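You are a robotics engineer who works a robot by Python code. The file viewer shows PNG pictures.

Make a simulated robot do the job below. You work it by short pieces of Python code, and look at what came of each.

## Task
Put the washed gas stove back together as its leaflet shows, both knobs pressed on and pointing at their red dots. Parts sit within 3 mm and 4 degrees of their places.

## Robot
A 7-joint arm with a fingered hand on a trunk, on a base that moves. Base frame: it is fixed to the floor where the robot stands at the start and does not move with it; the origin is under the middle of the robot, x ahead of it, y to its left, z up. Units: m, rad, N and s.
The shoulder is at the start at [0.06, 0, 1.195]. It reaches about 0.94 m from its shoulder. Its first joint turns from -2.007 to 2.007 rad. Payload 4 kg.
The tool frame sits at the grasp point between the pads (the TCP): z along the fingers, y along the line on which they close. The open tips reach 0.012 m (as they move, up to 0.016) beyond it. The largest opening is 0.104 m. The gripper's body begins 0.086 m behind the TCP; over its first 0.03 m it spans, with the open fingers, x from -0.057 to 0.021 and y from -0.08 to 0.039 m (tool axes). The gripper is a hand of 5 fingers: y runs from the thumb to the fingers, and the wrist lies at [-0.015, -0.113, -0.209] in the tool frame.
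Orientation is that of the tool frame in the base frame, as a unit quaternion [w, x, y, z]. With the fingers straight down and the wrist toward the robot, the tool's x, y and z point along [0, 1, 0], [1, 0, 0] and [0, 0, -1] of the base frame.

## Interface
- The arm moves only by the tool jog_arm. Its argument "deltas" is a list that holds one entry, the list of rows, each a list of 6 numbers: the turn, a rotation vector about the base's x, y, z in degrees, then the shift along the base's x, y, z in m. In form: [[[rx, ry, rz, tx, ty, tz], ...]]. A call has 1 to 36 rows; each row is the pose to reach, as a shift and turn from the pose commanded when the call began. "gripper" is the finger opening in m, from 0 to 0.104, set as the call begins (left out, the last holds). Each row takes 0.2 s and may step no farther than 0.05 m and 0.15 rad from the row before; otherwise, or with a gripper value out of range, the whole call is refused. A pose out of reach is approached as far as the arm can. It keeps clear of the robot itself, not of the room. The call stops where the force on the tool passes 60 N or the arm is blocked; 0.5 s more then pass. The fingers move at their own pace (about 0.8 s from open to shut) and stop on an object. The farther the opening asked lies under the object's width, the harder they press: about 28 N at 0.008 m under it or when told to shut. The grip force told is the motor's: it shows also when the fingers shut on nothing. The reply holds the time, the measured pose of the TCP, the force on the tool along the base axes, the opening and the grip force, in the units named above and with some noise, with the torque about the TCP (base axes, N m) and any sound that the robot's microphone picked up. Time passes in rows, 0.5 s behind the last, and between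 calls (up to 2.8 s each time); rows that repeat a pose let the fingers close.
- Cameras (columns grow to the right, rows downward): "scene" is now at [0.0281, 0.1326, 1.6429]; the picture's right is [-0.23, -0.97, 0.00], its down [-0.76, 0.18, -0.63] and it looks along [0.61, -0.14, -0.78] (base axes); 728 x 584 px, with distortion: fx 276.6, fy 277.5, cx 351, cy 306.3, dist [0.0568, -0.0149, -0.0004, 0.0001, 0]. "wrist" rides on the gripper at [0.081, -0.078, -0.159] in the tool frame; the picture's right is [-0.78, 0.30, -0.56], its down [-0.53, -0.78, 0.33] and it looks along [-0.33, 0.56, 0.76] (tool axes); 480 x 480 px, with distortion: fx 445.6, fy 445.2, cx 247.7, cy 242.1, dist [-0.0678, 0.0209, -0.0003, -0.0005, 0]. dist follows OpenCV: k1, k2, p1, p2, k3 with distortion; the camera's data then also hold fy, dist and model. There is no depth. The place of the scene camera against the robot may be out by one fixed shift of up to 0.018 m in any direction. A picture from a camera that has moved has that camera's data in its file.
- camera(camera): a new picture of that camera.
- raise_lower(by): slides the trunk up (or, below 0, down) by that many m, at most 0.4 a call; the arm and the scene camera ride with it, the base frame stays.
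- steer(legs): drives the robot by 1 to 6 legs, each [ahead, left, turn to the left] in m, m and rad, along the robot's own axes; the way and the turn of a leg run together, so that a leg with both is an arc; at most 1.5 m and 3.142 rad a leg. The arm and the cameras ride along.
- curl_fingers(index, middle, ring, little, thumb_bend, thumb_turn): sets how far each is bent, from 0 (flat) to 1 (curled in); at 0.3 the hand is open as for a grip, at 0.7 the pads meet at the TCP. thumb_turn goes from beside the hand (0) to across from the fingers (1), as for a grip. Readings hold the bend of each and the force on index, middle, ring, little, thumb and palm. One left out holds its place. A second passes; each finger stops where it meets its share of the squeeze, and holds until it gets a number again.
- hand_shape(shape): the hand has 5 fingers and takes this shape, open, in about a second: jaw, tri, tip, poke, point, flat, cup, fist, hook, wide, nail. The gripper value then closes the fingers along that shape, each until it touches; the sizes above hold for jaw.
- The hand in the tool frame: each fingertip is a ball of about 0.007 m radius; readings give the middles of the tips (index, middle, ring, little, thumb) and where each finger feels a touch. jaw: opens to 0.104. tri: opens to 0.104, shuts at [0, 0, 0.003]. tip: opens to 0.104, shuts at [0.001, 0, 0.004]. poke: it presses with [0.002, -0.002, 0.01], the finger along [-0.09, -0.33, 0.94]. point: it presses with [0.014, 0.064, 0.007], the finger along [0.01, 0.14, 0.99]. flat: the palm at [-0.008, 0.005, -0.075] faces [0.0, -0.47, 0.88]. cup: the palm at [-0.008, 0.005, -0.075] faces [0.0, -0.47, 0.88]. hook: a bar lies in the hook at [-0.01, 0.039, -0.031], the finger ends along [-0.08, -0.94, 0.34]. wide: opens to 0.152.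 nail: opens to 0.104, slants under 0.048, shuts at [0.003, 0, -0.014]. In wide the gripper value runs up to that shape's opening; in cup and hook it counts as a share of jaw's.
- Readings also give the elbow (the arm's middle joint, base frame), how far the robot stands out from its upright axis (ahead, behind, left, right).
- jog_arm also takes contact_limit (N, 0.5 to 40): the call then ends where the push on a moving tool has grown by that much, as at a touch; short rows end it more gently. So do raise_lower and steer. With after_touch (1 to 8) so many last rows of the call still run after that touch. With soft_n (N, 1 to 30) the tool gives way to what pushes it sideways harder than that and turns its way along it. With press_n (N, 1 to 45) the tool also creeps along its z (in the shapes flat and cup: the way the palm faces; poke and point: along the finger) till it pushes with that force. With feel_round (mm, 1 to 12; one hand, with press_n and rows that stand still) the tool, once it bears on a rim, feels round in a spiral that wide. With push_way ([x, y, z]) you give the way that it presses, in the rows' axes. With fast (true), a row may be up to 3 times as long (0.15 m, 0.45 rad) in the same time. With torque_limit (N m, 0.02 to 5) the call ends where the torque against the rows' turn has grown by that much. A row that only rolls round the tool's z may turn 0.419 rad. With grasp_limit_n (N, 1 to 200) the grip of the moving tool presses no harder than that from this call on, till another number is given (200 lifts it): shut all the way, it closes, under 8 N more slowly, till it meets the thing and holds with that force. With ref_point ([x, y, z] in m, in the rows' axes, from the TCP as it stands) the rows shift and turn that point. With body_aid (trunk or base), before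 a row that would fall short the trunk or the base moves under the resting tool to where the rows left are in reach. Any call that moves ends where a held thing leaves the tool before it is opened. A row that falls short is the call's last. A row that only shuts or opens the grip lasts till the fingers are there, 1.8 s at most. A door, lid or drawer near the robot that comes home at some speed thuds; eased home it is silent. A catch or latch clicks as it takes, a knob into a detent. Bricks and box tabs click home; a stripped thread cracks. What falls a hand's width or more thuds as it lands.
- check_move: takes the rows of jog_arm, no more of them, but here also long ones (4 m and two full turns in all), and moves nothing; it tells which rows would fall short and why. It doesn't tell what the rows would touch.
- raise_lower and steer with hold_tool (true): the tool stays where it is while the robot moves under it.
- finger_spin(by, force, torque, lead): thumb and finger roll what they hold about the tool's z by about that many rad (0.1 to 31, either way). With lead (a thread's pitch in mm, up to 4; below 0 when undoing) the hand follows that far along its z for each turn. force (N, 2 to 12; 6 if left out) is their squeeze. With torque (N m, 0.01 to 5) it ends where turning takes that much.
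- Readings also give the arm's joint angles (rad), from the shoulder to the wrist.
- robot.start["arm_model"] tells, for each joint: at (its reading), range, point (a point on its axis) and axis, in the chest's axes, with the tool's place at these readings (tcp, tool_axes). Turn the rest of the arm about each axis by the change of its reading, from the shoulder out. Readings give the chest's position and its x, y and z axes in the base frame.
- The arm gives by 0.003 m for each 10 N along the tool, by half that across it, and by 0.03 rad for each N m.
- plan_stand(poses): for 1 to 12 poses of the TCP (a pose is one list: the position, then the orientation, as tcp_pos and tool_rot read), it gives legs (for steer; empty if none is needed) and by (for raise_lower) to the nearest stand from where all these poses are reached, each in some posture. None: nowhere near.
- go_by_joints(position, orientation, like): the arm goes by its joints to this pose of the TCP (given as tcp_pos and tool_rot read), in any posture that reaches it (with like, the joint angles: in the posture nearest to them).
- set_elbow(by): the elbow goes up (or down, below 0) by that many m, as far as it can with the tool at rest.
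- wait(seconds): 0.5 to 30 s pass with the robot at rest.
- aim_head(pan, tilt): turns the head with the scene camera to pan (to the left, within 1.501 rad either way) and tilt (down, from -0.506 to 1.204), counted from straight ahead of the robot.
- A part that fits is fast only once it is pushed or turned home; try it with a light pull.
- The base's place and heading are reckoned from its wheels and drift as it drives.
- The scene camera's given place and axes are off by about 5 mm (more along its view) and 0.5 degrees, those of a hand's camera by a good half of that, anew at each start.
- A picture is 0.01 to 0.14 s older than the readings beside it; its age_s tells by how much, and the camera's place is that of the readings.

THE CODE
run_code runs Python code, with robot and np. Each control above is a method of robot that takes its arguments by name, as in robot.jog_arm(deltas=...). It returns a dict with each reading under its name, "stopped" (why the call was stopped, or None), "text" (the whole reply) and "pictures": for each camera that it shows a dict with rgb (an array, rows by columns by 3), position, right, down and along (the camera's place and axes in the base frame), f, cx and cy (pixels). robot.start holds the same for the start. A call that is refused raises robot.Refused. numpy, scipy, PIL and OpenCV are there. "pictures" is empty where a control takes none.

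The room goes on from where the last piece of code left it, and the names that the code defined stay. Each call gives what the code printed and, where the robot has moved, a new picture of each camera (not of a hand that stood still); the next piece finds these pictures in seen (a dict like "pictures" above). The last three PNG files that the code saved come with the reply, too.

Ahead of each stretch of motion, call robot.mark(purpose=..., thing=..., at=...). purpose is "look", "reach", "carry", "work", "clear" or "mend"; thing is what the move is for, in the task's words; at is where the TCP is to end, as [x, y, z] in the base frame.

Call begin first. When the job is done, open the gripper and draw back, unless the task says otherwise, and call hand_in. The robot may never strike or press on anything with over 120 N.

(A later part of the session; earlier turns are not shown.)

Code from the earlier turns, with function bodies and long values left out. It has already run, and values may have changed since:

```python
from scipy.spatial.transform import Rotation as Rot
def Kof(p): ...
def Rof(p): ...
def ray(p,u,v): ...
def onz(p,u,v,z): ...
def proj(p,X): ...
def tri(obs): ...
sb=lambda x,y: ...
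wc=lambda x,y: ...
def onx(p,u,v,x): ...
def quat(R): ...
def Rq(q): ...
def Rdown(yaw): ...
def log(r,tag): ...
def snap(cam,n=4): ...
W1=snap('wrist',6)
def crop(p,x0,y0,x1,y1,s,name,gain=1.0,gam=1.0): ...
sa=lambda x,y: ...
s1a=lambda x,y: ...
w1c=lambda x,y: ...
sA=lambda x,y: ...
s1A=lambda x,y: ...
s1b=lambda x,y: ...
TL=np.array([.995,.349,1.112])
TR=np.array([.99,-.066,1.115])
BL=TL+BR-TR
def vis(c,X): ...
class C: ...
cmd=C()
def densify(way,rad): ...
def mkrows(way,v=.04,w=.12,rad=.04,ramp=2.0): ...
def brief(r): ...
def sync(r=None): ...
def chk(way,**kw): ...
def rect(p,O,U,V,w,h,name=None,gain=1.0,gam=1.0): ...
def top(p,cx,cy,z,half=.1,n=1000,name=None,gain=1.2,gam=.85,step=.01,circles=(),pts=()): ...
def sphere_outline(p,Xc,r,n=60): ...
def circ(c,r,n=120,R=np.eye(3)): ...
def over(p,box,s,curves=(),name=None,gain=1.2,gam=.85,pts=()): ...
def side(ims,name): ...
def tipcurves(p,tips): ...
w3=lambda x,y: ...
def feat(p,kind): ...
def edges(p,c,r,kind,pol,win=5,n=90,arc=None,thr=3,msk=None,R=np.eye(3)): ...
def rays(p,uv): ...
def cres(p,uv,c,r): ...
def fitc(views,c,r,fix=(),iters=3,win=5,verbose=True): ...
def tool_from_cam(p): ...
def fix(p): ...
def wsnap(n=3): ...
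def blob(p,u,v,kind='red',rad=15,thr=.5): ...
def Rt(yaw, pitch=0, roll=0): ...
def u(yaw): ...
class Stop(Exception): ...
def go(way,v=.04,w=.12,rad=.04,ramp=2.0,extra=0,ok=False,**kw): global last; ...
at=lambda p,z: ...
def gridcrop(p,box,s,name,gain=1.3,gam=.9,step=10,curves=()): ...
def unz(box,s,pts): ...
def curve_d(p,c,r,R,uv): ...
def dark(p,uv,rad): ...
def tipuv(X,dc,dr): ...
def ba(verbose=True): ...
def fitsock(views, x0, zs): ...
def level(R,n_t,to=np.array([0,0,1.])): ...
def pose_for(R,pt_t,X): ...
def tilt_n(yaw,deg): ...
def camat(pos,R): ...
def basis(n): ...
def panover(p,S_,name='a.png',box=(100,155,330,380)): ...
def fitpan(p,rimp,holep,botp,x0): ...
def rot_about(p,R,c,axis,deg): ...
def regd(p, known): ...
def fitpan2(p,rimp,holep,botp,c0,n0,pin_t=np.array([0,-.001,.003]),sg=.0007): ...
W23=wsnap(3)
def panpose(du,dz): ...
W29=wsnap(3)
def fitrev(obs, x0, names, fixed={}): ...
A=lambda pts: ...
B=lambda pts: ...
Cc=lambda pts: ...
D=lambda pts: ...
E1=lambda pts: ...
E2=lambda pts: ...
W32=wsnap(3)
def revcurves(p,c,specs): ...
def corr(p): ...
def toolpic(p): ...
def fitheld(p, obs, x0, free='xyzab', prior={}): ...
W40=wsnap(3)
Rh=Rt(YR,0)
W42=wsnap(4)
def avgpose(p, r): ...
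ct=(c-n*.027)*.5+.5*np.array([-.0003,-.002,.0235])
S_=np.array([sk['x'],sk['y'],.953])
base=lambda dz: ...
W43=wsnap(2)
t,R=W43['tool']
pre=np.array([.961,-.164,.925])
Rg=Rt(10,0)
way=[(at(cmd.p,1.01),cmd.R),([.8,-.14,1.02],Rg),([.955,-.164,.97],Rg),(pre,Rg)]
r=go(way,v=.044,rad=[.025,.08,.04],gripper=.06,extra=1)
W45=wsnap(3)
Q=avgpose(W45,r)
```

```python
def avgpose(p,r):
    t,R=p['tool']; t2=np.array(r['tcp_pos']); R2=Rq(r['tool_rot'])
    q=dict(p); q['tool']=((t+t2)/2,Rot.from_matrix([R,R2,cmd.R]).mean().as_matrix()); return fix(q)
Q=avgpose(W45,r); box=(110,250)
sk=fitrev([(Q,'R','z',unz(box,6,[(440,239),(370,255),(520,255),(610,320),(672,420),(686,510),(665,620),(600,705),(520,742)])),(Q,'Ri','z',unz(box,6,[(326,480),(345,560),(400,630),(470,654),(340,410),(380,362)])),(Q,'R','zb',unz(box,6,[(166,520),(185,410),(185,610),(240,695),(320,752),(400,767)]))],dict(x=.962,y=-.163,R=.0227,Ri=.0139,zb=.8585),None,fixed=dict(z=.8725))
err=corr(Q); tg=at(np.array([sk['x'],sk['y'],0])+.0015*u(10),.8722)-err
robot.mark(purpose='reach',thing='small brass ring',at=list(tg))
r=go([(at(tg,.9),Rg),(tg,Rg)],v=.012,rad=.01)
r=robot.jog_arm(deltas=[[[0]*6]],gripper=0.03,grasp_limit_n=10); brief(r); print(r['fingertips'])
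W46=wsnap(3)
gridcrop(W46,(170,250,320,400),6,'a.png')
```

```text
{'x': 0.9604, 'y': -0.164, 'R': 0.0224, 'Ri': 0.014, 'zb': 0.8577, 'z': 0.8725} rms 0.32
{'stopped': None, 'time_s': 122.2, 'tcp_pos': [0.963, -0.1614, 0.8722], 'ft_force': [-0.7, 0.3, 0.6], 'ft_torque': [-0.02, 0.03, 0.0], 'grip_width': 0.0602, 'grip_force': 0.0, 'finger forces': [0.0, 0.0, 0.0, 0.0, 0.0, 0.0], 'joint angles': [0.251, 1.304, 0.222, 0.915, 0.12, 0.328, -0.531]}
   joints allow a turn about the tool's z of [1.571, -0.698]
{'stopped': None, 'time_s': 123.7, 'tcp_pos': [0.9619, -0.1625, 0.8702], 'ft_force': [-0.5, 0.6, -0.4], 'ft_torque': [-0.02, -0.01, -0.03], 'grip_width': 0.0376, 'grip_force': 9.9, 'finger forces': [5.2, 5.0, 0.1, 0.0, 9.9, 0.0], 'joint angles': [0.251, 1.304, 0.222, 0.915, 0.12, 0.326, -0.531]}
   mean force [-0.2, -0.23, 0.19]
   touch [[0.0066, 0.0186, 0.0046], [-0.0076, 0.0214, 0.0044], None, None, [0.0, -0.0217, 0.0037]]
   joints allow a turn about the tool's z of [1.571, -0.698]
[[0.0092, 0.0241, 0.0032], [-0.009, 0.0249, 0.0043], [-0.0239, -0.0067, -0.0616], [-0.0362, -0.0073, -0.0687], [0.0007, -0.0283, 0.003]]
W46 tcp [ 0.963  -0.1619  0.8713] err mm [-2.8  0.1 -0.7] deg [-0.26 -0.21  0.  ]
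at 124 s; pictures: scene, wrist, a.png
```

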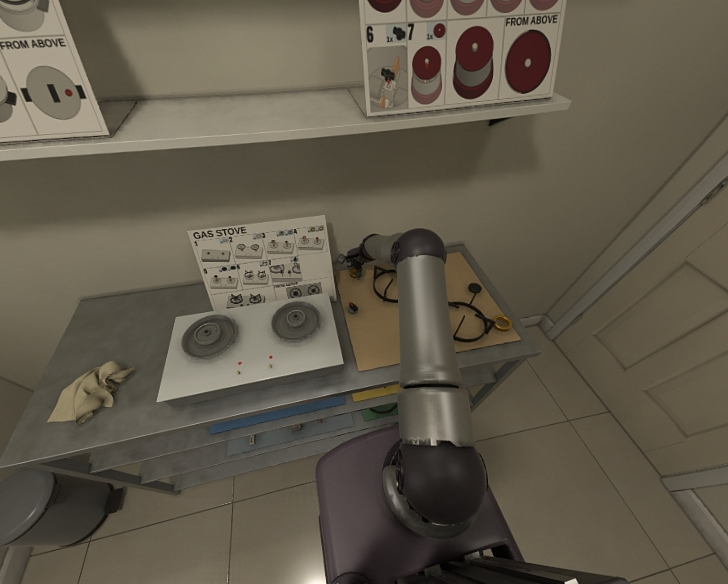

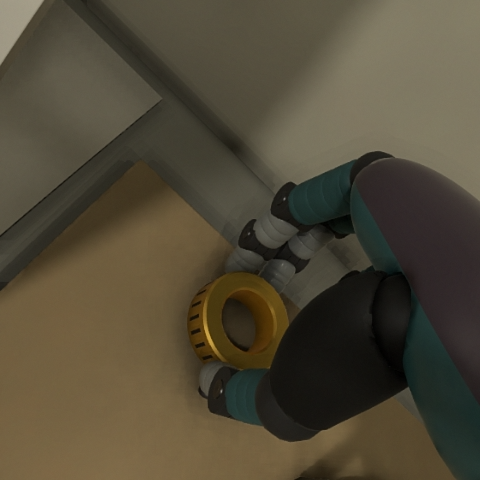

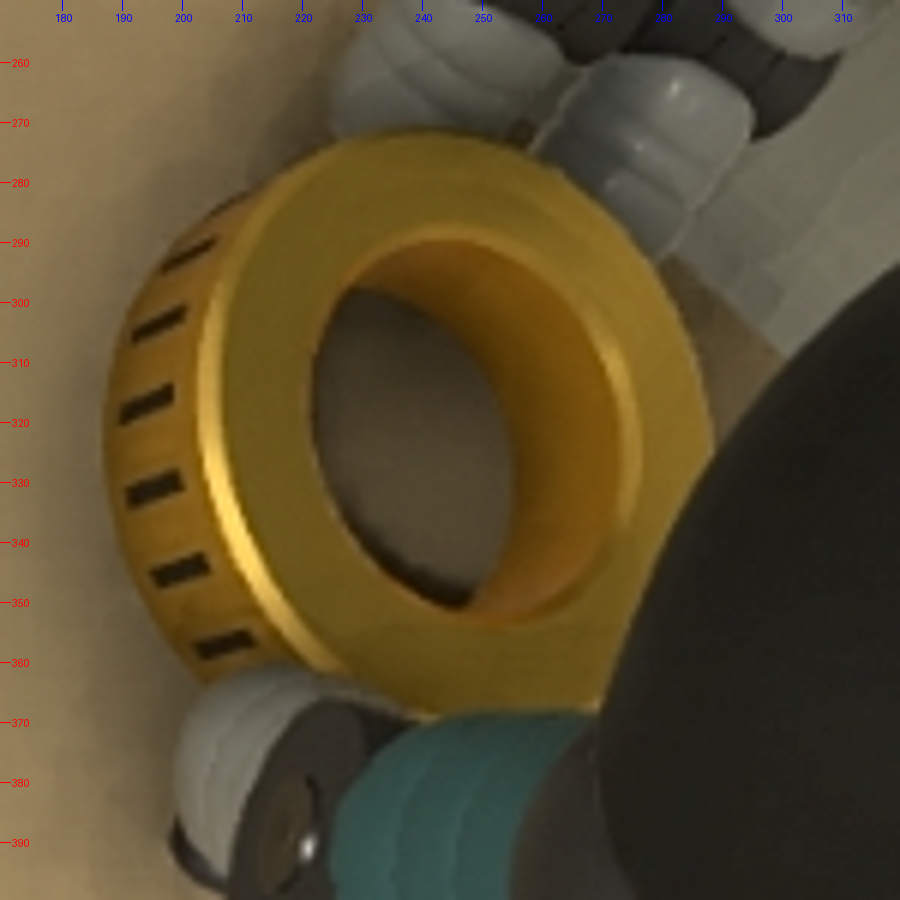

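```python
Rh=Rt(10,0); BR_=np.array([.7246,.0797,.968])
hov=BR_-.036*u(100)+[0,0,.013+.022]
way=[(at(cmd.p,.96)+[-.005,0,0],Rg),([.82,-.15,1.025],Rh),([.735,-.05,1.03],Rh),(hov,Rh)]
robot.mark(purpose='carry',thing='small brass ring',at=list(hov))
r=go(way,v=.042,rad=[.04,.06,.05],ramp=2.5,extra=1)
W47=wsnap(4); Q=avgpose(W47,r)
gridcrop(Q,(50,220,310,410),4.5,'a.png',curves=revcurves(Q,BR_,[(.027,.968),(.0235,.968)]))
```

```text
{'stopped': None, 'time_s': 127.2, 'tcp_pos': [0.7275, 0.0442, 1.0016], 'ft_force': [0.9, 1.0, -1.1], 'ft_torque': [0.0, 0.0, 0.0], 'grip_width': 0.0369, 'grip_force': 9.8, 'finger forces': [4.4, 4.6, 0.0, 0.0, 9.1, 0.1], 'joint angles': [-0.44, 0.559, -0.176, 1.946, 0.312, -0.002, -0.161]}
   touch [[0.0078, 0.019, 0.0036], [-0.0072, 0.0209, 0.0045], None, None, [0.0005, -0.0219, 0.0029]]
   joints allow a turn about the tool's z of [3.316, -3.665]
W47 tcp [0.7255 0.0433 1.0015] err mm [-5.4 -0.9 -1.5] deg [-0.31 -0.17 -0.08]
at 127 s; pictures: scene, wrist, a.png
```

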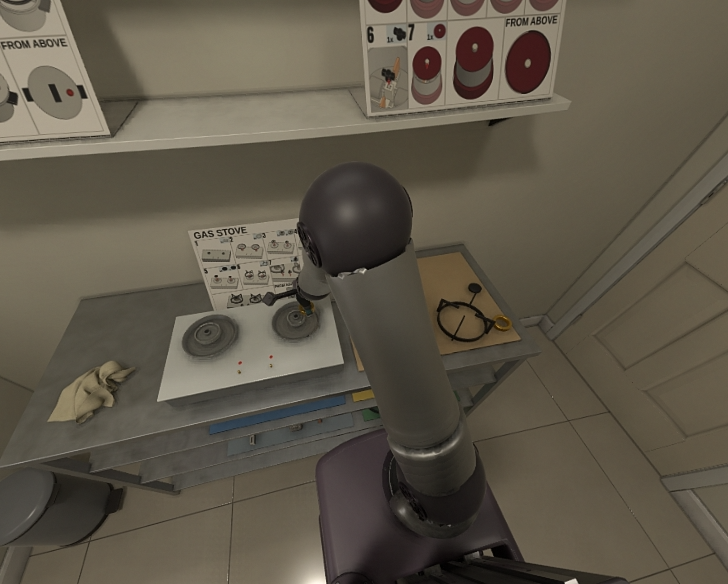

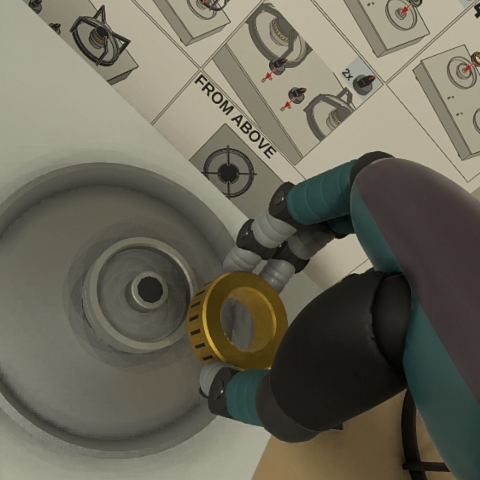

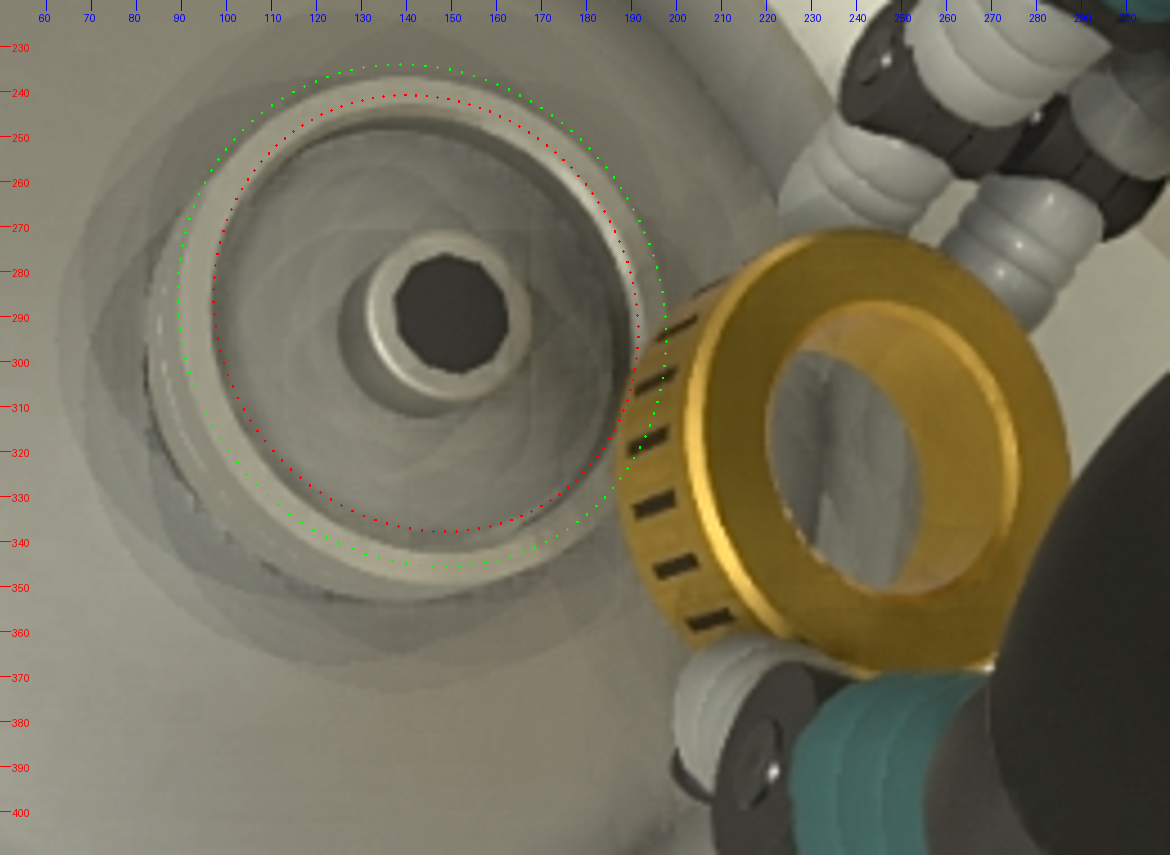

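```python
box=(50,220)
q=dark(Q,dark(Q,(150,289),17),17); X=onz(Q,*q,.9725); print(X)
sk=fitrev([(Q,'R','z',unz(box,4.5,[(400,75),(300,100),(215,180),(180,300),(205,430),(290,540),(440,582),(550,545),(510,100),(610,180),(660,280)])),(Q,'Ri','z',unz(box,4.5,[(260,165),(214,290),(235,410),(320,515),(440,552),(540,520),(330,118)]))],dict(x=.725,y=.08,R=.027,Ri=.0235),None,fixed=dict(z=.968))
ob=[(.0224,0,unz(box,4.5,[(850,229),(780,243),(715,305),(686,410),(705,530),(770,630),(940,250),(1010,320),(1055,400),(1071,470)])),
    (.014,0,unz(box,4.5,[(870,303),(810,330),(768,420),(790,520),(840,578),(895,596),(970,575),(1018,480),(1000,390),(945,325)])),
    (.0224,-.0145,unz(box,4.5,[(720,280),(650,345),(616,450),(635,560),(690,645)])),
    (.014,-.0145,unz(box,4.5,[(820,352),(875,380),(915,450),(918,530)]))]
c,n=fitheld(W47,ob,[0,-.001,-.0015],prior={'z':(-.0015,.0005)})
c0,n0=fitheld(W47,ob,[0,-.001,-.0015],free='xyz',prior={'z':(-.0015,.0005)})
t,R=Q['tool']; ct=c0+[0,0,.0145]; print(c-n*.0145,ct)
S_=at((X+np.array([sk['x'],sk['y'],0]))/2,.968); err=t-cmd.p; base=lambda dz:pose_for(R,ct,S_+[0,0,dz])-err
robot.mark(purpose='carry',thing='small brass ring',at=list(base(-.004)))
r=go([(base(.012),Rh),(base(.003),Rh)],v=.012,rad=.008,extra=1)
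W48=wsnap(3); Q=avgpose(W48,r); t,R=Q['tool']
gridcrop(Q,(150,240,320,400),6,'a.png',curves=revcurves(Q,t+R@ct,[(.027,.968),(.0235,.968),(.0064,.9725)]))
print(t+R@ct-S_)
```

```text
[0.7228 0.0788 0.9725]
{'x': 0.7235, 'y': 0.0788, 'R': 0.0271, 'Ri': 0.0239, 'z': 0.968} rms 0.79
held [-0.0019 -0.0002 -0.0016] tilt deg [ 0.7784 -0.1631] rms 0.91
held [-0.002  -0.0002 -0.0015] tilt deg [0. 0.] rms 0.93
[-0.002  -0.0004  0.0129] [-0.002  -0.0002  0.013 ]
{'stopped': None, 'time_s': 129.4, 'tcp_pos': [0.7239, 0.0809, 0.983], 'ft_force': [0.3, -0.4, -1.6], 'ft_torque': [-0.03, 0.02, 0.02], 'grip_width': 0.0369, 'grip_force': 9.9, 'finger forces': [4.4, 4.6, 0.1, 0.0, 9.2, 0.0], 'joint angles': [-0.597, 0.628, -0.264, 1.915, 0.363, -0.019, -0.101]}
   touch [[0.0068, 0.0194, 0.0042], [-0.0069, 0.0216, 0.0041], None, None, [0.0003, -0.022, 0.0023]]
   joints allow a turn about the tool's z of [3.142, -3.665]
W48 tcp [0.7232 0.0809 0.9842] err mm [-4.1 -0.5 -1.3] deg [-0.13 -0.22  0.01]
[0.0006 0.     0.0026]
at 129 s; pictures: scene, wrist, a.png
```

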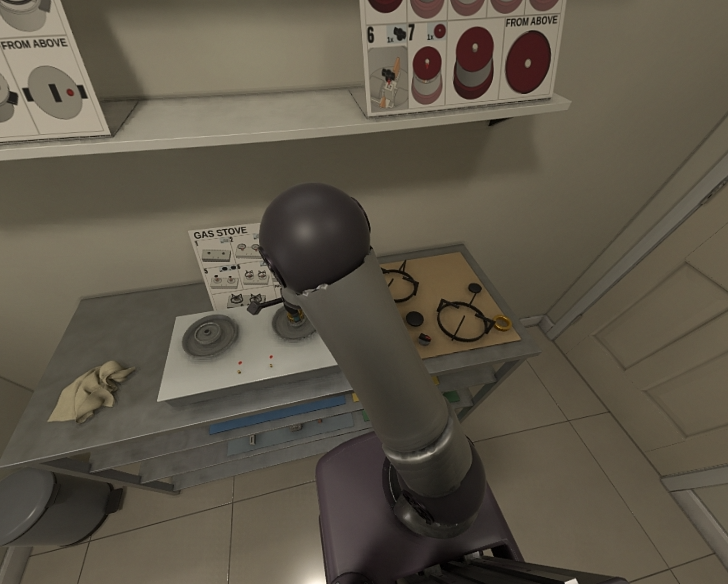

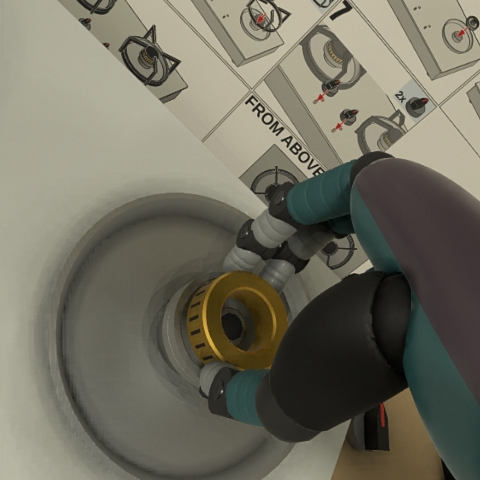

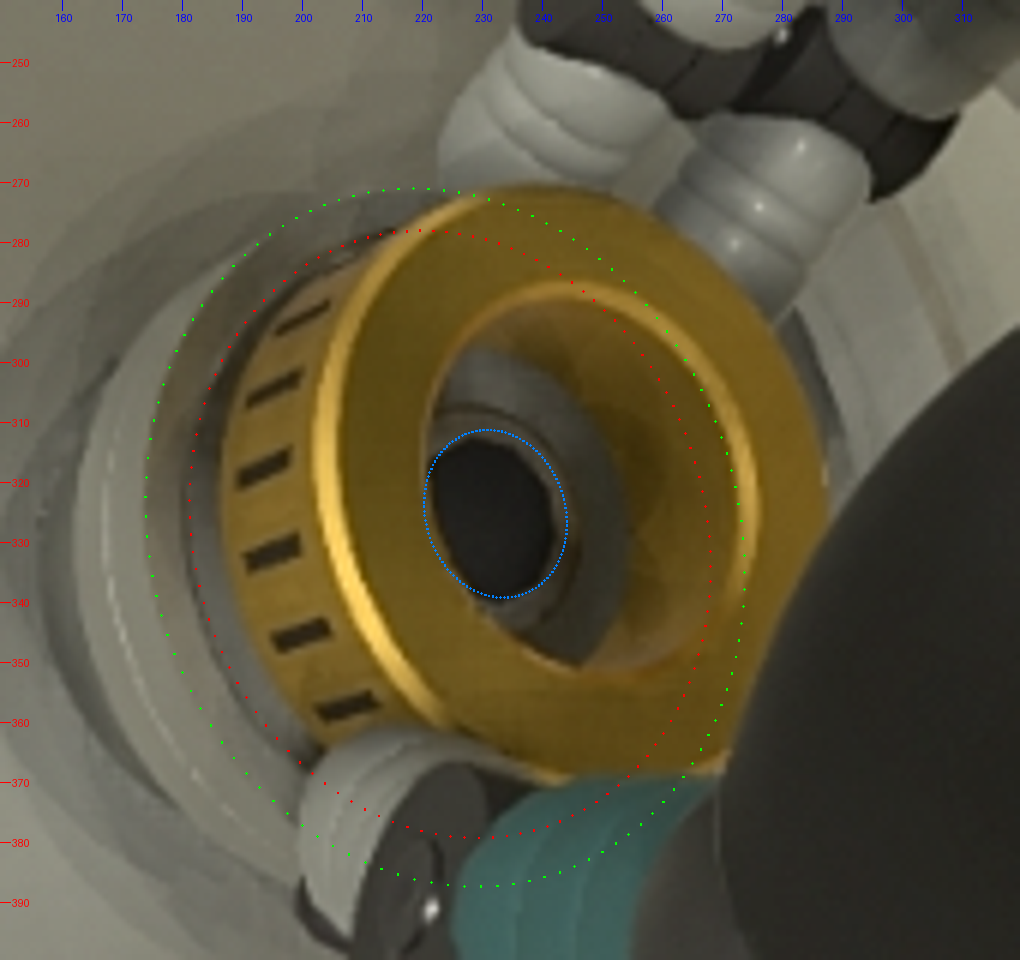

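```python
r=go([(cmd.p+[-.0005,0,-.010],Rh)],v=.002,ramp=1,contact_limit=3,ok=True)
W49=wsnap(3); Q=avgpose(W49,r); t,R=Q['tool']; print(t+R@ct-S_)
gridcrop(Q,(150,240,320,400),6,'a.png')
```

```text
{'stopped': "stopped in row 6: the force on the tool changed by as much as was asked; the commanded pose now lies on the row's line, as far along as the tool got", 'time_s': 131.2, 'tcp_pos': [0.7248, 0.0799, 0.9805], 'ft_force': [-0.1, 0.7, -0.6], 'ft_torque': [-0.01, -0.03, -0.02], 'grip_width': 0.0366, 'grip_force': 10.3, 'finger forces': [5.4, 5.5, 0.0, 0.0, 9.5, 0.1], 'joint angles': [-0.579, 0.641, -0.248, 1.911, 0.36, -0.033, -0.103]}
   touch [[0.0069, 0.0194, 0.0041], [-0.0078, 0.0212, 0.0051], None, None, [0.0011, -0.0235, 0.0027]]
   joints allow a turn about the tool's z of [3.142, -3.665]
   stopped in row 6 the force on the tool changed by as much as was asked; the commanded pose now lies on the row's line, as far along as the tool got
W49 tcp [0.7262 0.0796 0.9808] err mm [0. 0. 0.] deg [0. 0. 0.]
[ 0.0026 -0.0011 -0.0004]
at 131 s; pictures: scene, wrist, a.png
```

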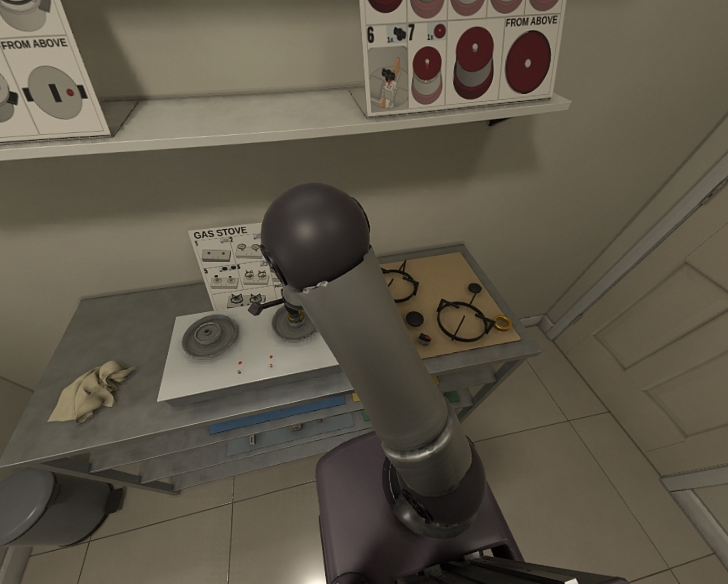

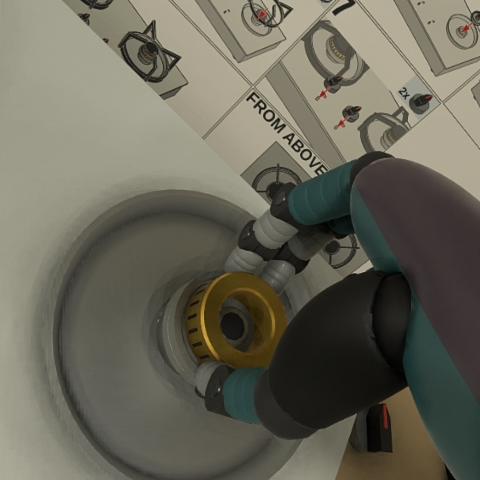

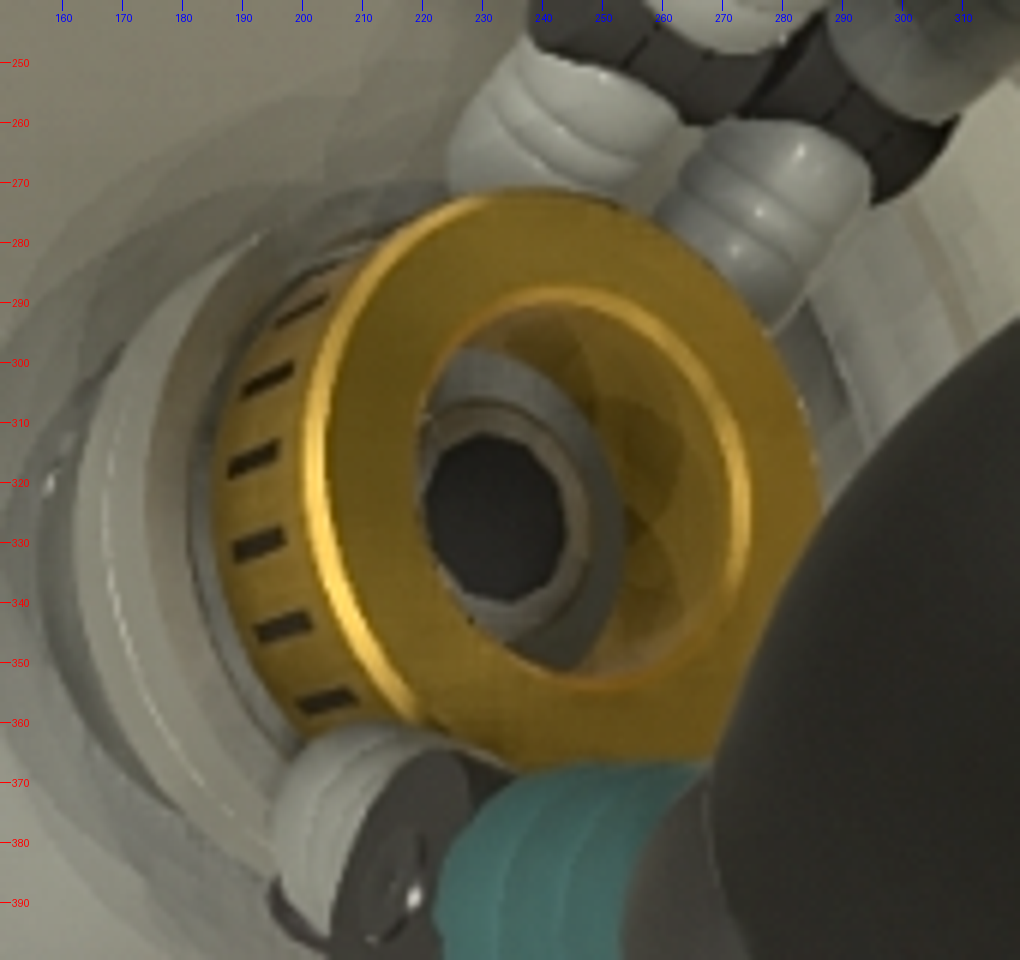

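```python
box=(150,240)
ob=[(.0224,0,unz(box,6,[(530,187),(450,203),(360,280),(302,440),(330,600),(410,715),(630,207),(720,275),(790,380),(824,500)])),
    (.014,0,unz(box,6,[(560,287),(470,320),(416,440),(440,560),(500,645),(590,690),(690,660),(748,520),(720,400),(650,318)])),
    (.0224,-.0145,unz(box,6,[(345,262),(260,330),(212,500),(240,640),(295,725)])),
    (.014,-.0145,unz(box,6,[(500,352),(570,395),(620,490),(615,600)]))]
c0,n0=fitheld(W49,ob,[0,-.001,-.0015],prior={'z':(-.0015,.0005)})
T=toolpic(W49); q=dark(W49,dark(W49,(232,326),15),15); print(q)
def onzt(T,uv,z): return onz(T,uv[0],uv[1],z)
for z in (.008,.009,.010): print(z,onzt(T,q,z)-(c0-n0*.0145))
lip=fitheld(W49,[(.0238,0,unz(box,6,[(260,300),(215,370),(190,480),(200,600),(240,700),(285,755)])),(.027,0,unz(box,6,[(260,240),(185,330),(145,470),(160,610),(205,720),(265,795)]))],[0,0,.013],free='xy')
print(lip[0]-(c0-n0*.0145))
```

```text
held [-0.0015 -0.0009 -0.0017] tilt deg [-0.1313 -0.1278] rms 0.81
[232.4715 323.6655]
0.008 [ 0.0012 -0.0002 -0.0048]
0.009 [ 0.0007  0.0003 -0.0038]
0.01 [ 0.0002  0.0007 -0.0028]
held [-0.0012 -0.0013  0.013 ] tilt deg [0. 0.] rms 0.23
[ 0.0003 -0.0004  0.0002]
at 131 s; pictures: none, as the robot has not moved
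```

```python
d=Rh@np.array([.0006,-.0006,0]); z0=cmd.p[2]
cmd.R=Rh
r=go([(cmd.p+d+[0,0,.0003],Rh),(cmd.p+d+[0,0,-.007],Rh)],v=.0015,rad=.0003,ramp=1,contact_limit=3.5,ok=True)
W50=wsnap(3); print(cmd.p[2]-z0)
gridcrop(W50,(150,240,320,400),6,'a.png')
```

```text
{'stopped': "stopped in row 5: the force on the tool changed by as much as was asked; the commanded pose now lies on the row's line, as far along as the tool got", 'time_s': 132.7, 'tcp_pos': [0.724, 0.0801, 0.9788], 'ft_force': [-0.4, -0.5, 0.9], 'ft_torque': [-0.01, -0.07, -0.01], 'grip_width': 0.0357, 'grip_force': 9.9, 'finger forces': [4.6, 7.3, 0.0, 0.0, 9.7, 0.1], 'joint angles': [-0.588, 0.641, -0.255, 1.915, 0.361, -0.038, -0.101]}
   touch [[0.0075, 0.0187, 0.0044], [-0.0073, 0.0208, 0.0047], None, None, [-0.001, -0.0232, 0.0032]]
   joints allow a turn about the tool's z of [3.142, -3.665]
   stopped in row 5 the force on the tool changed by as much as was asked; the commanded pose now lies on the row's line, as far along as the tool got
W50 tcp [0.7249 0.0804 0.9804] err mm [0. 0. 0.] deg [-0. -0.  0.]
-0.0004764388827537269
at 133 s; pictures: scene, wrist, a.png
```

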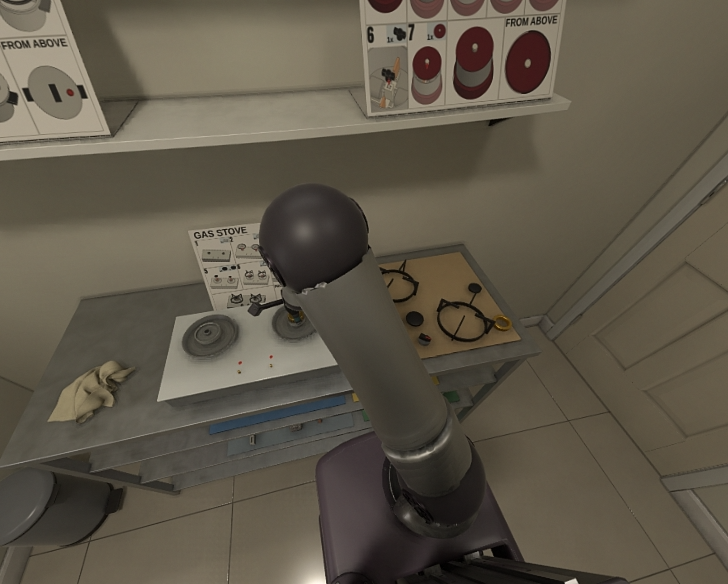

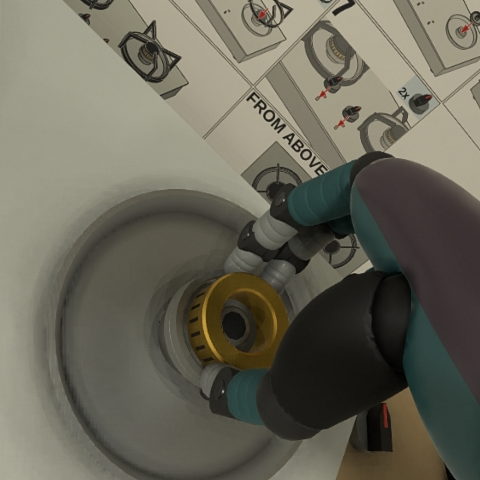

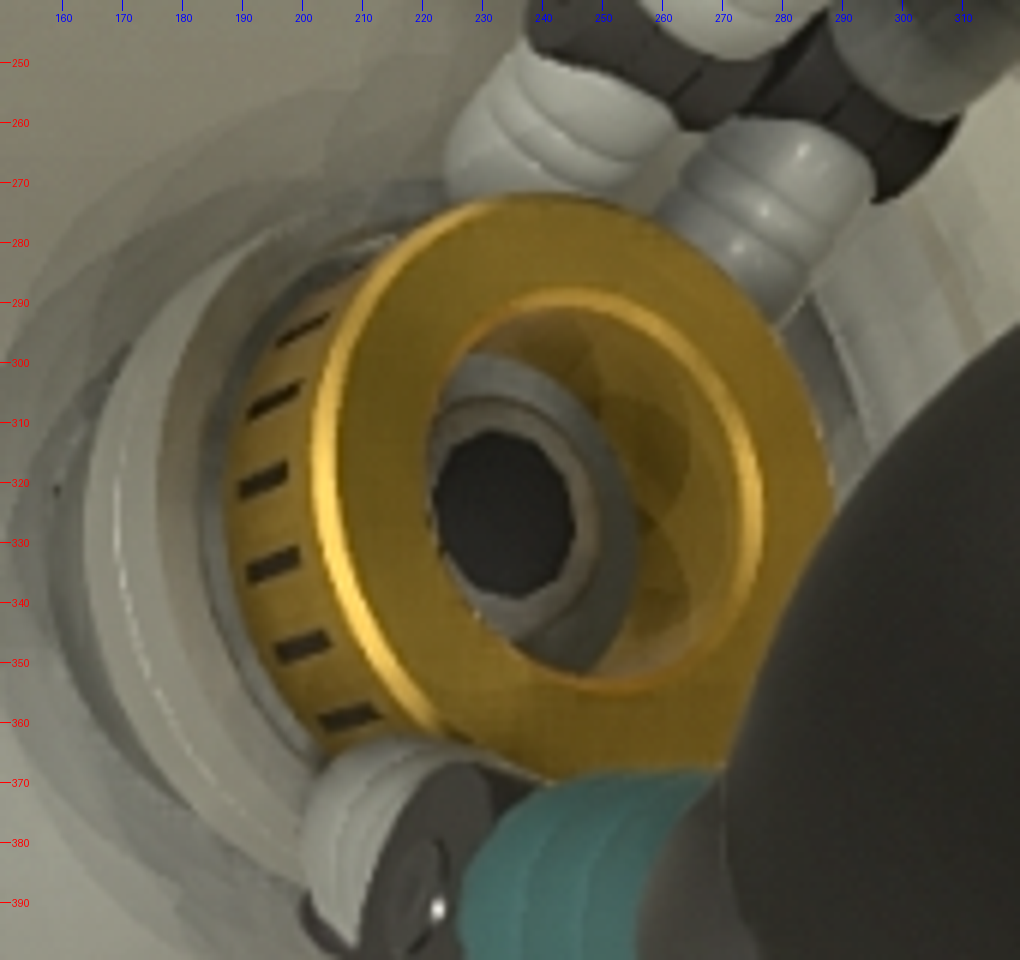

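```python
robot.mark(purpose='clear',thing='small brass ring',at=list(cmd.p))
r=robot.jog_arm(deltas=[[[0,0,0,0,0,0.0005]]],gripper=0.058); brief(r); cmd.p=cmd.p+[0,0,.0005]
W51=wsnap(3)
gridcrop(W51,(150,240,320,400),6,'a.png')
```

```text
{'stopped': None, 'time_s': 134.2, 'tcp_pos': [0.7224, 0.0795, 0.9798], 'ft_force': [0.2, -1.2, 1.4], 'ft_torque': [-0.01, 0.01, 0.01], 'grip_width': 0.0592, 'grip_force': 0.0, 'finger forces': [0.0, 0.1, 0.0, 0.1, 0.0, 0.0], 'joint angles': [-0.586, 0.637, -0.251, 1.92, 0.36, -0.038, -0.101]}
   joints allow a turn about the tool's z of [3.142, -3.665]
W51 tcp [0.7246 0.0804 0.9795] err mm [-0.3  0.  -1.4] deg [ 0.06 -0.06  0.03]
at 134 s; pictures: scene, wrist, a.png
```

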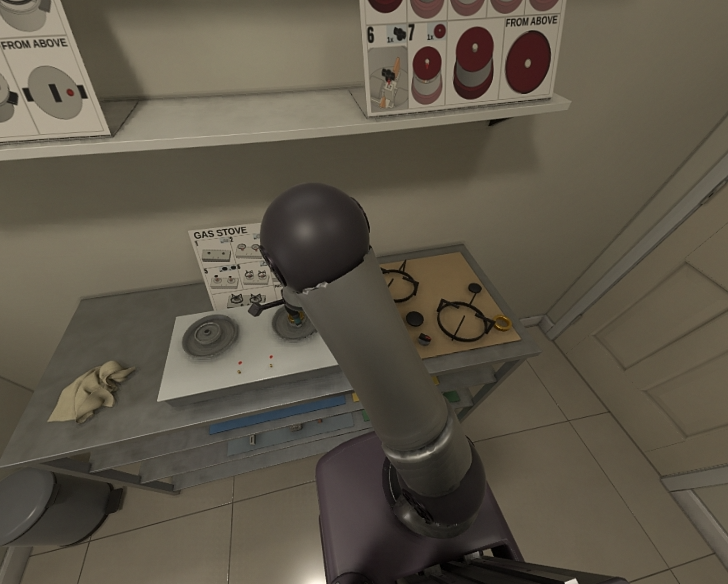

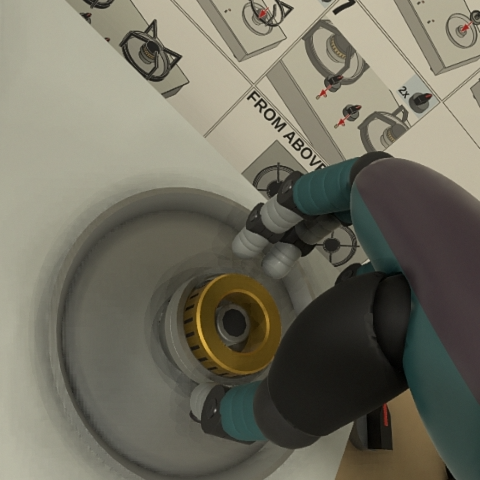

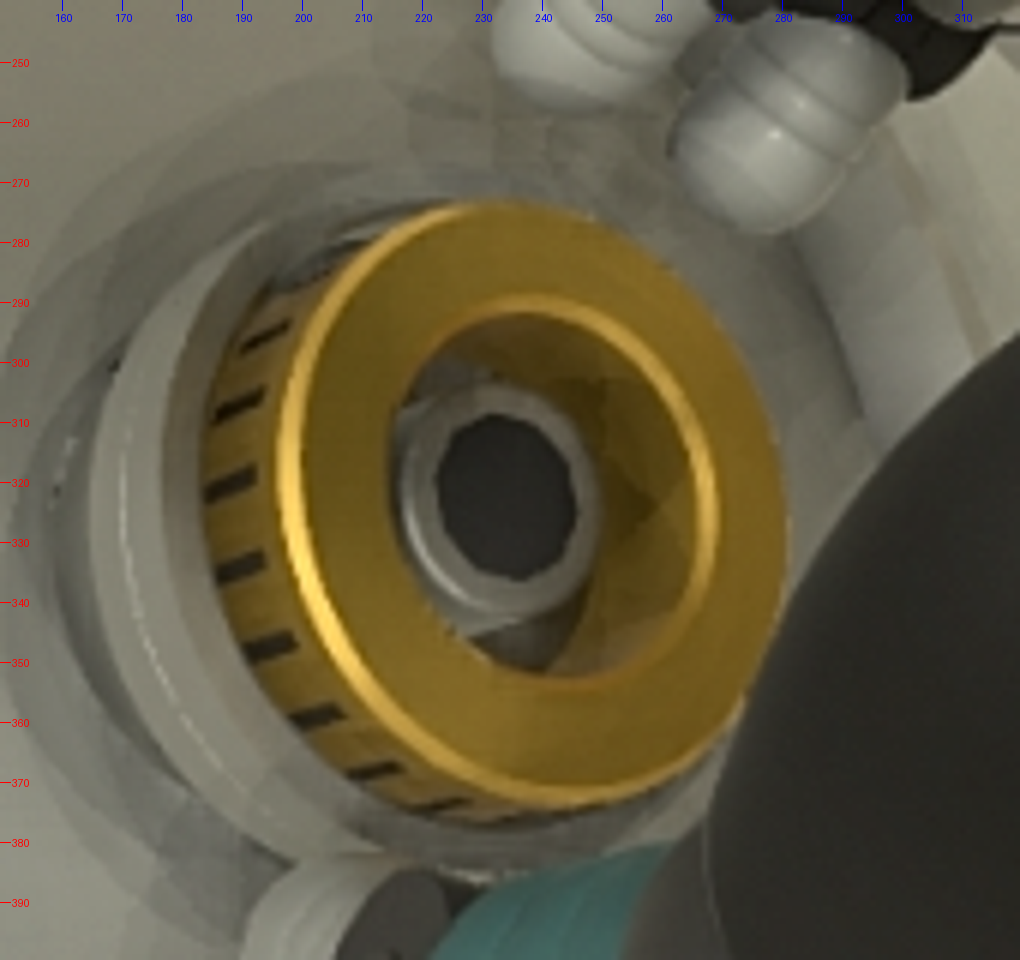

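```python
ob=[(.0224,0,unz(box,6,[(490,198),(400,222),(320,300),(276,450),(295,590),(370,720),(470,790),(570,806),(680,770),(760,670),(790,530),(760,380),(690,275),(590,213)])),
    (.014,0,unz(box,6,[(530,295),(440,335),(388,450),(410,570),(480,660),(570,692),(660,660),(716,530),(690,400),(620,322)]))]
fitheld(W51,ob,[0,-.001,.003])
pre=np.array([.619,-.585,.935]); Rg=Rt(-20,0)
way=[(at(cmd.p,1.03),cmd.R),([.69,-.15,1.04],Rt(0,0)),([.625,-.55,1.03],Rg),(pre,Rg)]
robot.mark(purpose='reach',thing='large brass ring',at=list(pre))
r=go(way,v=.046,rad=[.025,.08,.06],gripper=.076,extra=1)
W52=wsnap(3); Q=avgpose(W52,r)
gridcrop(Q,(100,250,270,420),6,'a.png',curves=revcurves(Q,[.619,-.585],[(.03,.8725),(.0214,.8725),(.03,.858)]))
```

```text
held [-0.0006 -0.0014  0.0007] tilt deg [-1.671   1.0028] rms 0.88
{'stopped': None, 'time_s': 139.3, 'tcp_pos': [0.6175, -0.5863, 0.9345], 'ft_force': [0.1, -0.1, 0.2], 'ft_torque': [-0.01, -0.02, -0.02], 'grip_width': 0.0777, 'grip_force': 0.0, 'finger forces': [0.1, 0.1, 0.0, 0.0, 0.1, 0.0], 'joint angles': [1.384, 1.025, 0.529, 1.428, 0.07, 0.298, -0.904]}
   joints allow a turn about the tool's z of [2.967, -1.571]
W52 tcp [ 0.6173 -0.5868  0.9367] err mm [-1.7 -1.8  1.7] deg [0.16 0.12 0.11]
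at 139 s; pictures: scene, wrist, a.png
```

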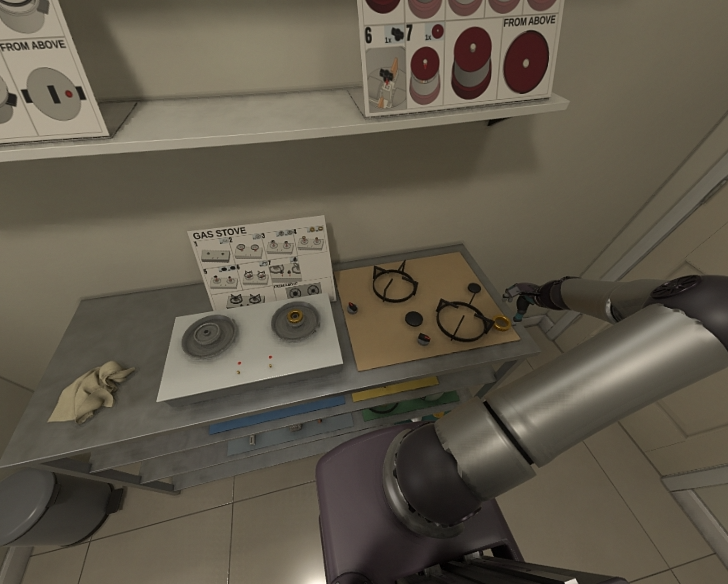

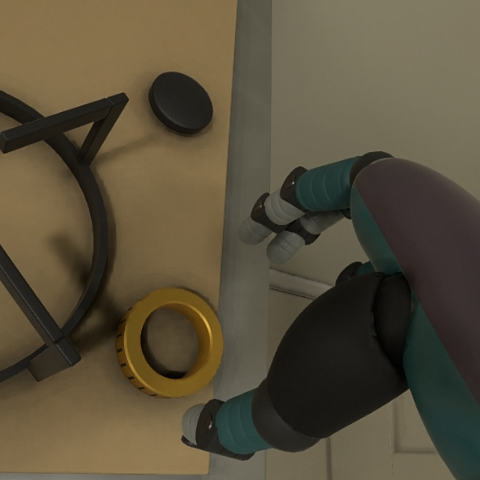

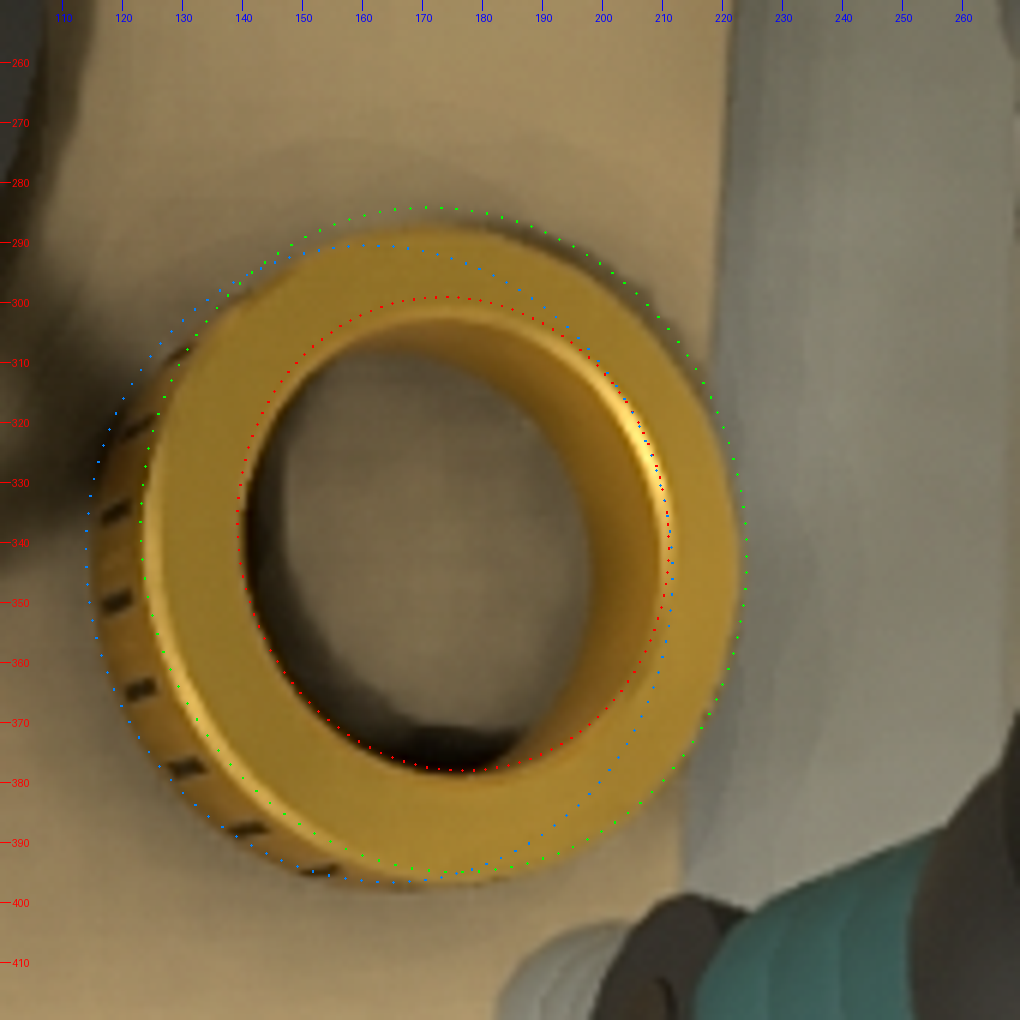

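```python
box=(100,250)
sk=fitrev([(Q,'R','z',unz(box,6,[(420,227),(310,258),(540,245),(650,325),(720,440),(741,560),(712,720),(630,825),(500,880)])),(Q,'Ri','z',unz(box,6,[(246,520),(270,640),(340,735),(450,777),(270,420),(320,360)])),(Q,'R','zb',unz(box,6,[(91,560),(110,680),(180,795),(290,872),(390,890)]))],dict(x=.618,y=-.585,R=.0295,Ri=.021,zb=.8585),None,fixed=dict(z=.8725))
err=corr(Q); tg=at(np.array([sk['x'],sk['y'],0])+.001*u(-20),.8735)-err
robot.mark(purpose='reach',thing='large brass ring',at=list(tg))
r=go([(at(tg,.9),Rg),(tg,Rg)],v=.014,rad=.01)
r=robot.jog_arm(deltas=[[[0]*6]],gripper=0.042,grasp_limit_n=10); brief(r); print(r['fingertips'])
W53=wsnap(3)
gridcrop(W53,(155,235,320,400),6,'a.png')
```

```text
{'x': 0.6178, 'y': -0.5853, 'R': 0.0295, 'Ri': 0.0209, 'zb': 0.8576, 'z': 0.8725} rms 0.33
{'stopped': None, 'time_s': 141.1, 'tcp_pos': [0.6184, -0.5835, 0.8739], 'ft_force': [0.3, -0.7, -0.3], 'ft_torque': [0.04, 0.02, 0.0], 'grip_width': 0.0777, 'grip_force': 0.1, 'finger forces': [0.0, 0.0, 0.0, 0.0, 0.0, 0.1], 'joint angles': [1.382, 1.164, 0.532, 1.393, 0.044, 0.213, -0.949]}
   joints allow a turn about the tool's z of [2.967, -1.571]
{'stopped': None, 'time_s': 142.6, 'tcp_pos': [0.6186, -0.5835, 0.8738], 'ft_force': [-0.6, -0.1, -0.4], 'ft_torque': [0.0, -0.01, 0.0], 'grip_width': 0.0495, 'grip_force': 10.0, 'finger forces': [4.7, 5.2, 0.0, 0.0, 9.4, 0.0], 'joint angles': [1.382, 1.164, 0.532, 1.393, 0.044, 0.211, -0.949]}
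   mean force [0.1, -0.12, -0.11]
   touch [[0.0081, 0.0259, 0.0043], [-0.0083, 0.0254, 0.0037], None, None, [0.0009, -0.0299, 0.0027]]
   joints allow a turn about the tool's z of [2.967, -1.571]
[[0.009, 0.0305, 0.0039], [-0.0085, 0.0304, 0.0042], [-0.0248, -0.0069, -0.0619], [-0.0359, -0.0069, -0.0672], [-0.0005, -0.036, 0.0037]]
W53 tcp [ 0.619  -0.5853  0.8744] err mm [-1.3 -1.1  1.5] deg [0.18 0.08 0.15]
at 143 s; pictures: scene, wrist, a.png
```

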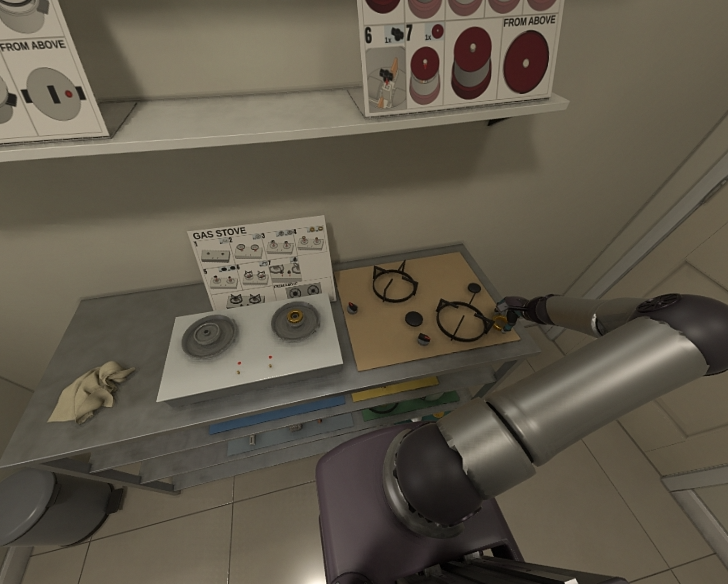

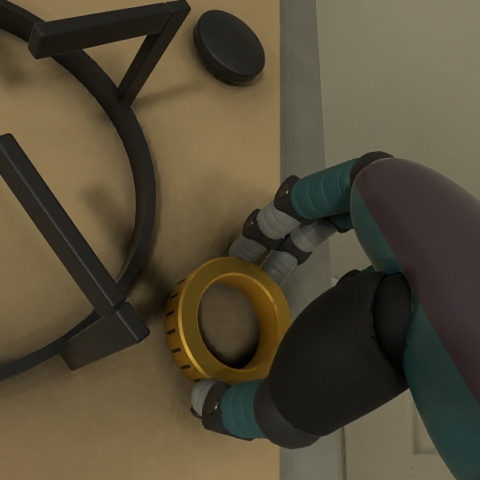

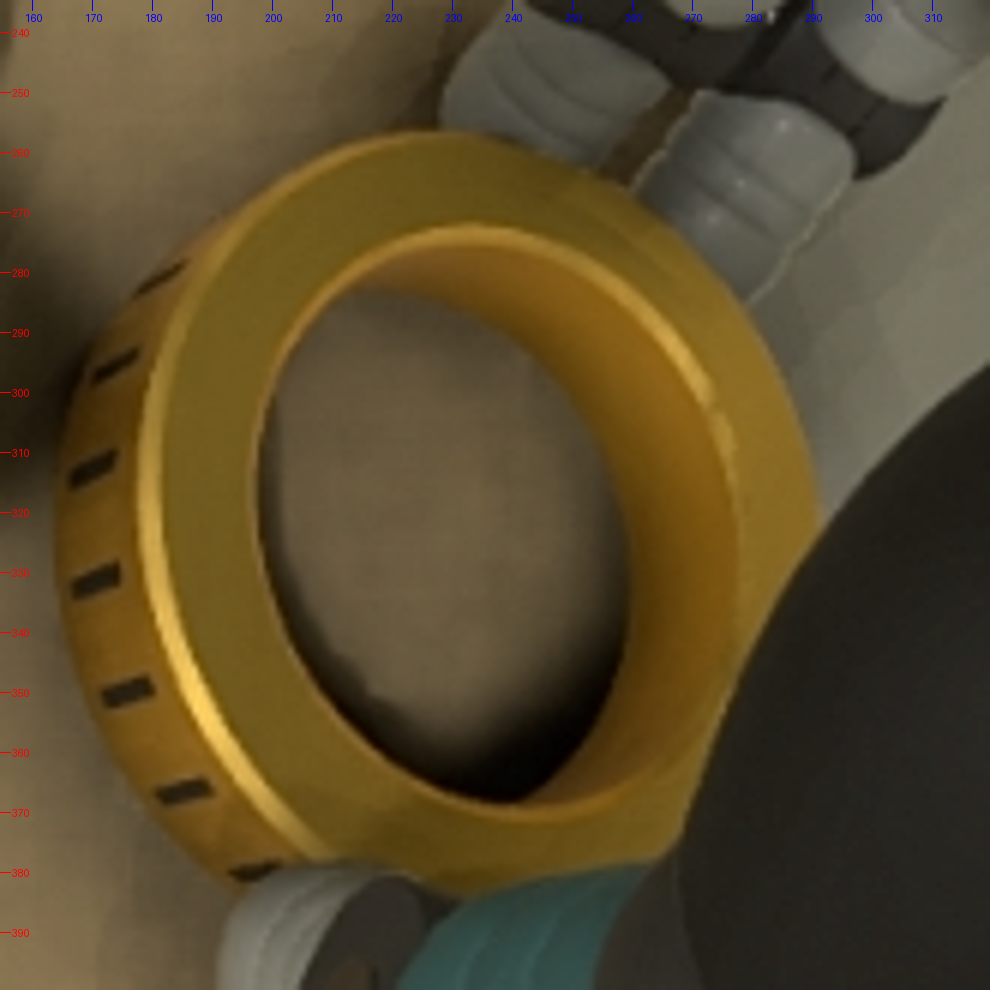

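```python
Rh=Rt(25,0); BL_=np.array([.7275,.331,.968])
hov=BL_-.045*u(115)+[0,0,.016+.024]
way=[(at(cmd.p,.99),Rg),([.66,-.35,1.04],Rt(-10,0)),([.735,.18,1.05],Rt(22,0)),(hov,Rh)]
robot.mark(purpose='carry',thing='large brass ring',at=list(hov))
r=go(way,v=.044,rad=[.05,.08,.06],ramp=2.5,extra=1)
W54=wsnap(4); Q=avgpose(W54,r)
gridcrop(Q,(20,210,310,410),4.2,'a.png',curves=revcurves(Q,BL_,[(.0344,.968),(.0306,.968)]))
```

```text
{'stopped': None, 'time_s': 149.3, 'tcp_pos': [0.7468, 0.2904, 1.0059], 'ft_force': [-0.2, 0.1, -1.5], 'ft_torque': [0.01, -0.01, 0.02], 'grip_width': 0.0494, 'grip_force': 10.0, 'finger forces': [4.6, 5.0, 0.0, 0.0, 9.3, 0.1], 'joint angles': [-0.887, 0.836, -0.326, 1.426, 0.208, 0.288, 0.136]}
   touch [[0.0082, 0.0258, 0.0035], [-0.0082, 0.0264, 0.0038], None, None, [0.0012, -0.03, 0.003]]
   joints allow a turn about the tool's z of [1.745, -2.094]
W54 tcp [0.7464 0.2912 1.0079] err mm [-0.2  1.  -0.1] deg [ 0.05  0.4  -0.22]
at 149 s; pictures: scene, wrist, a.png
```

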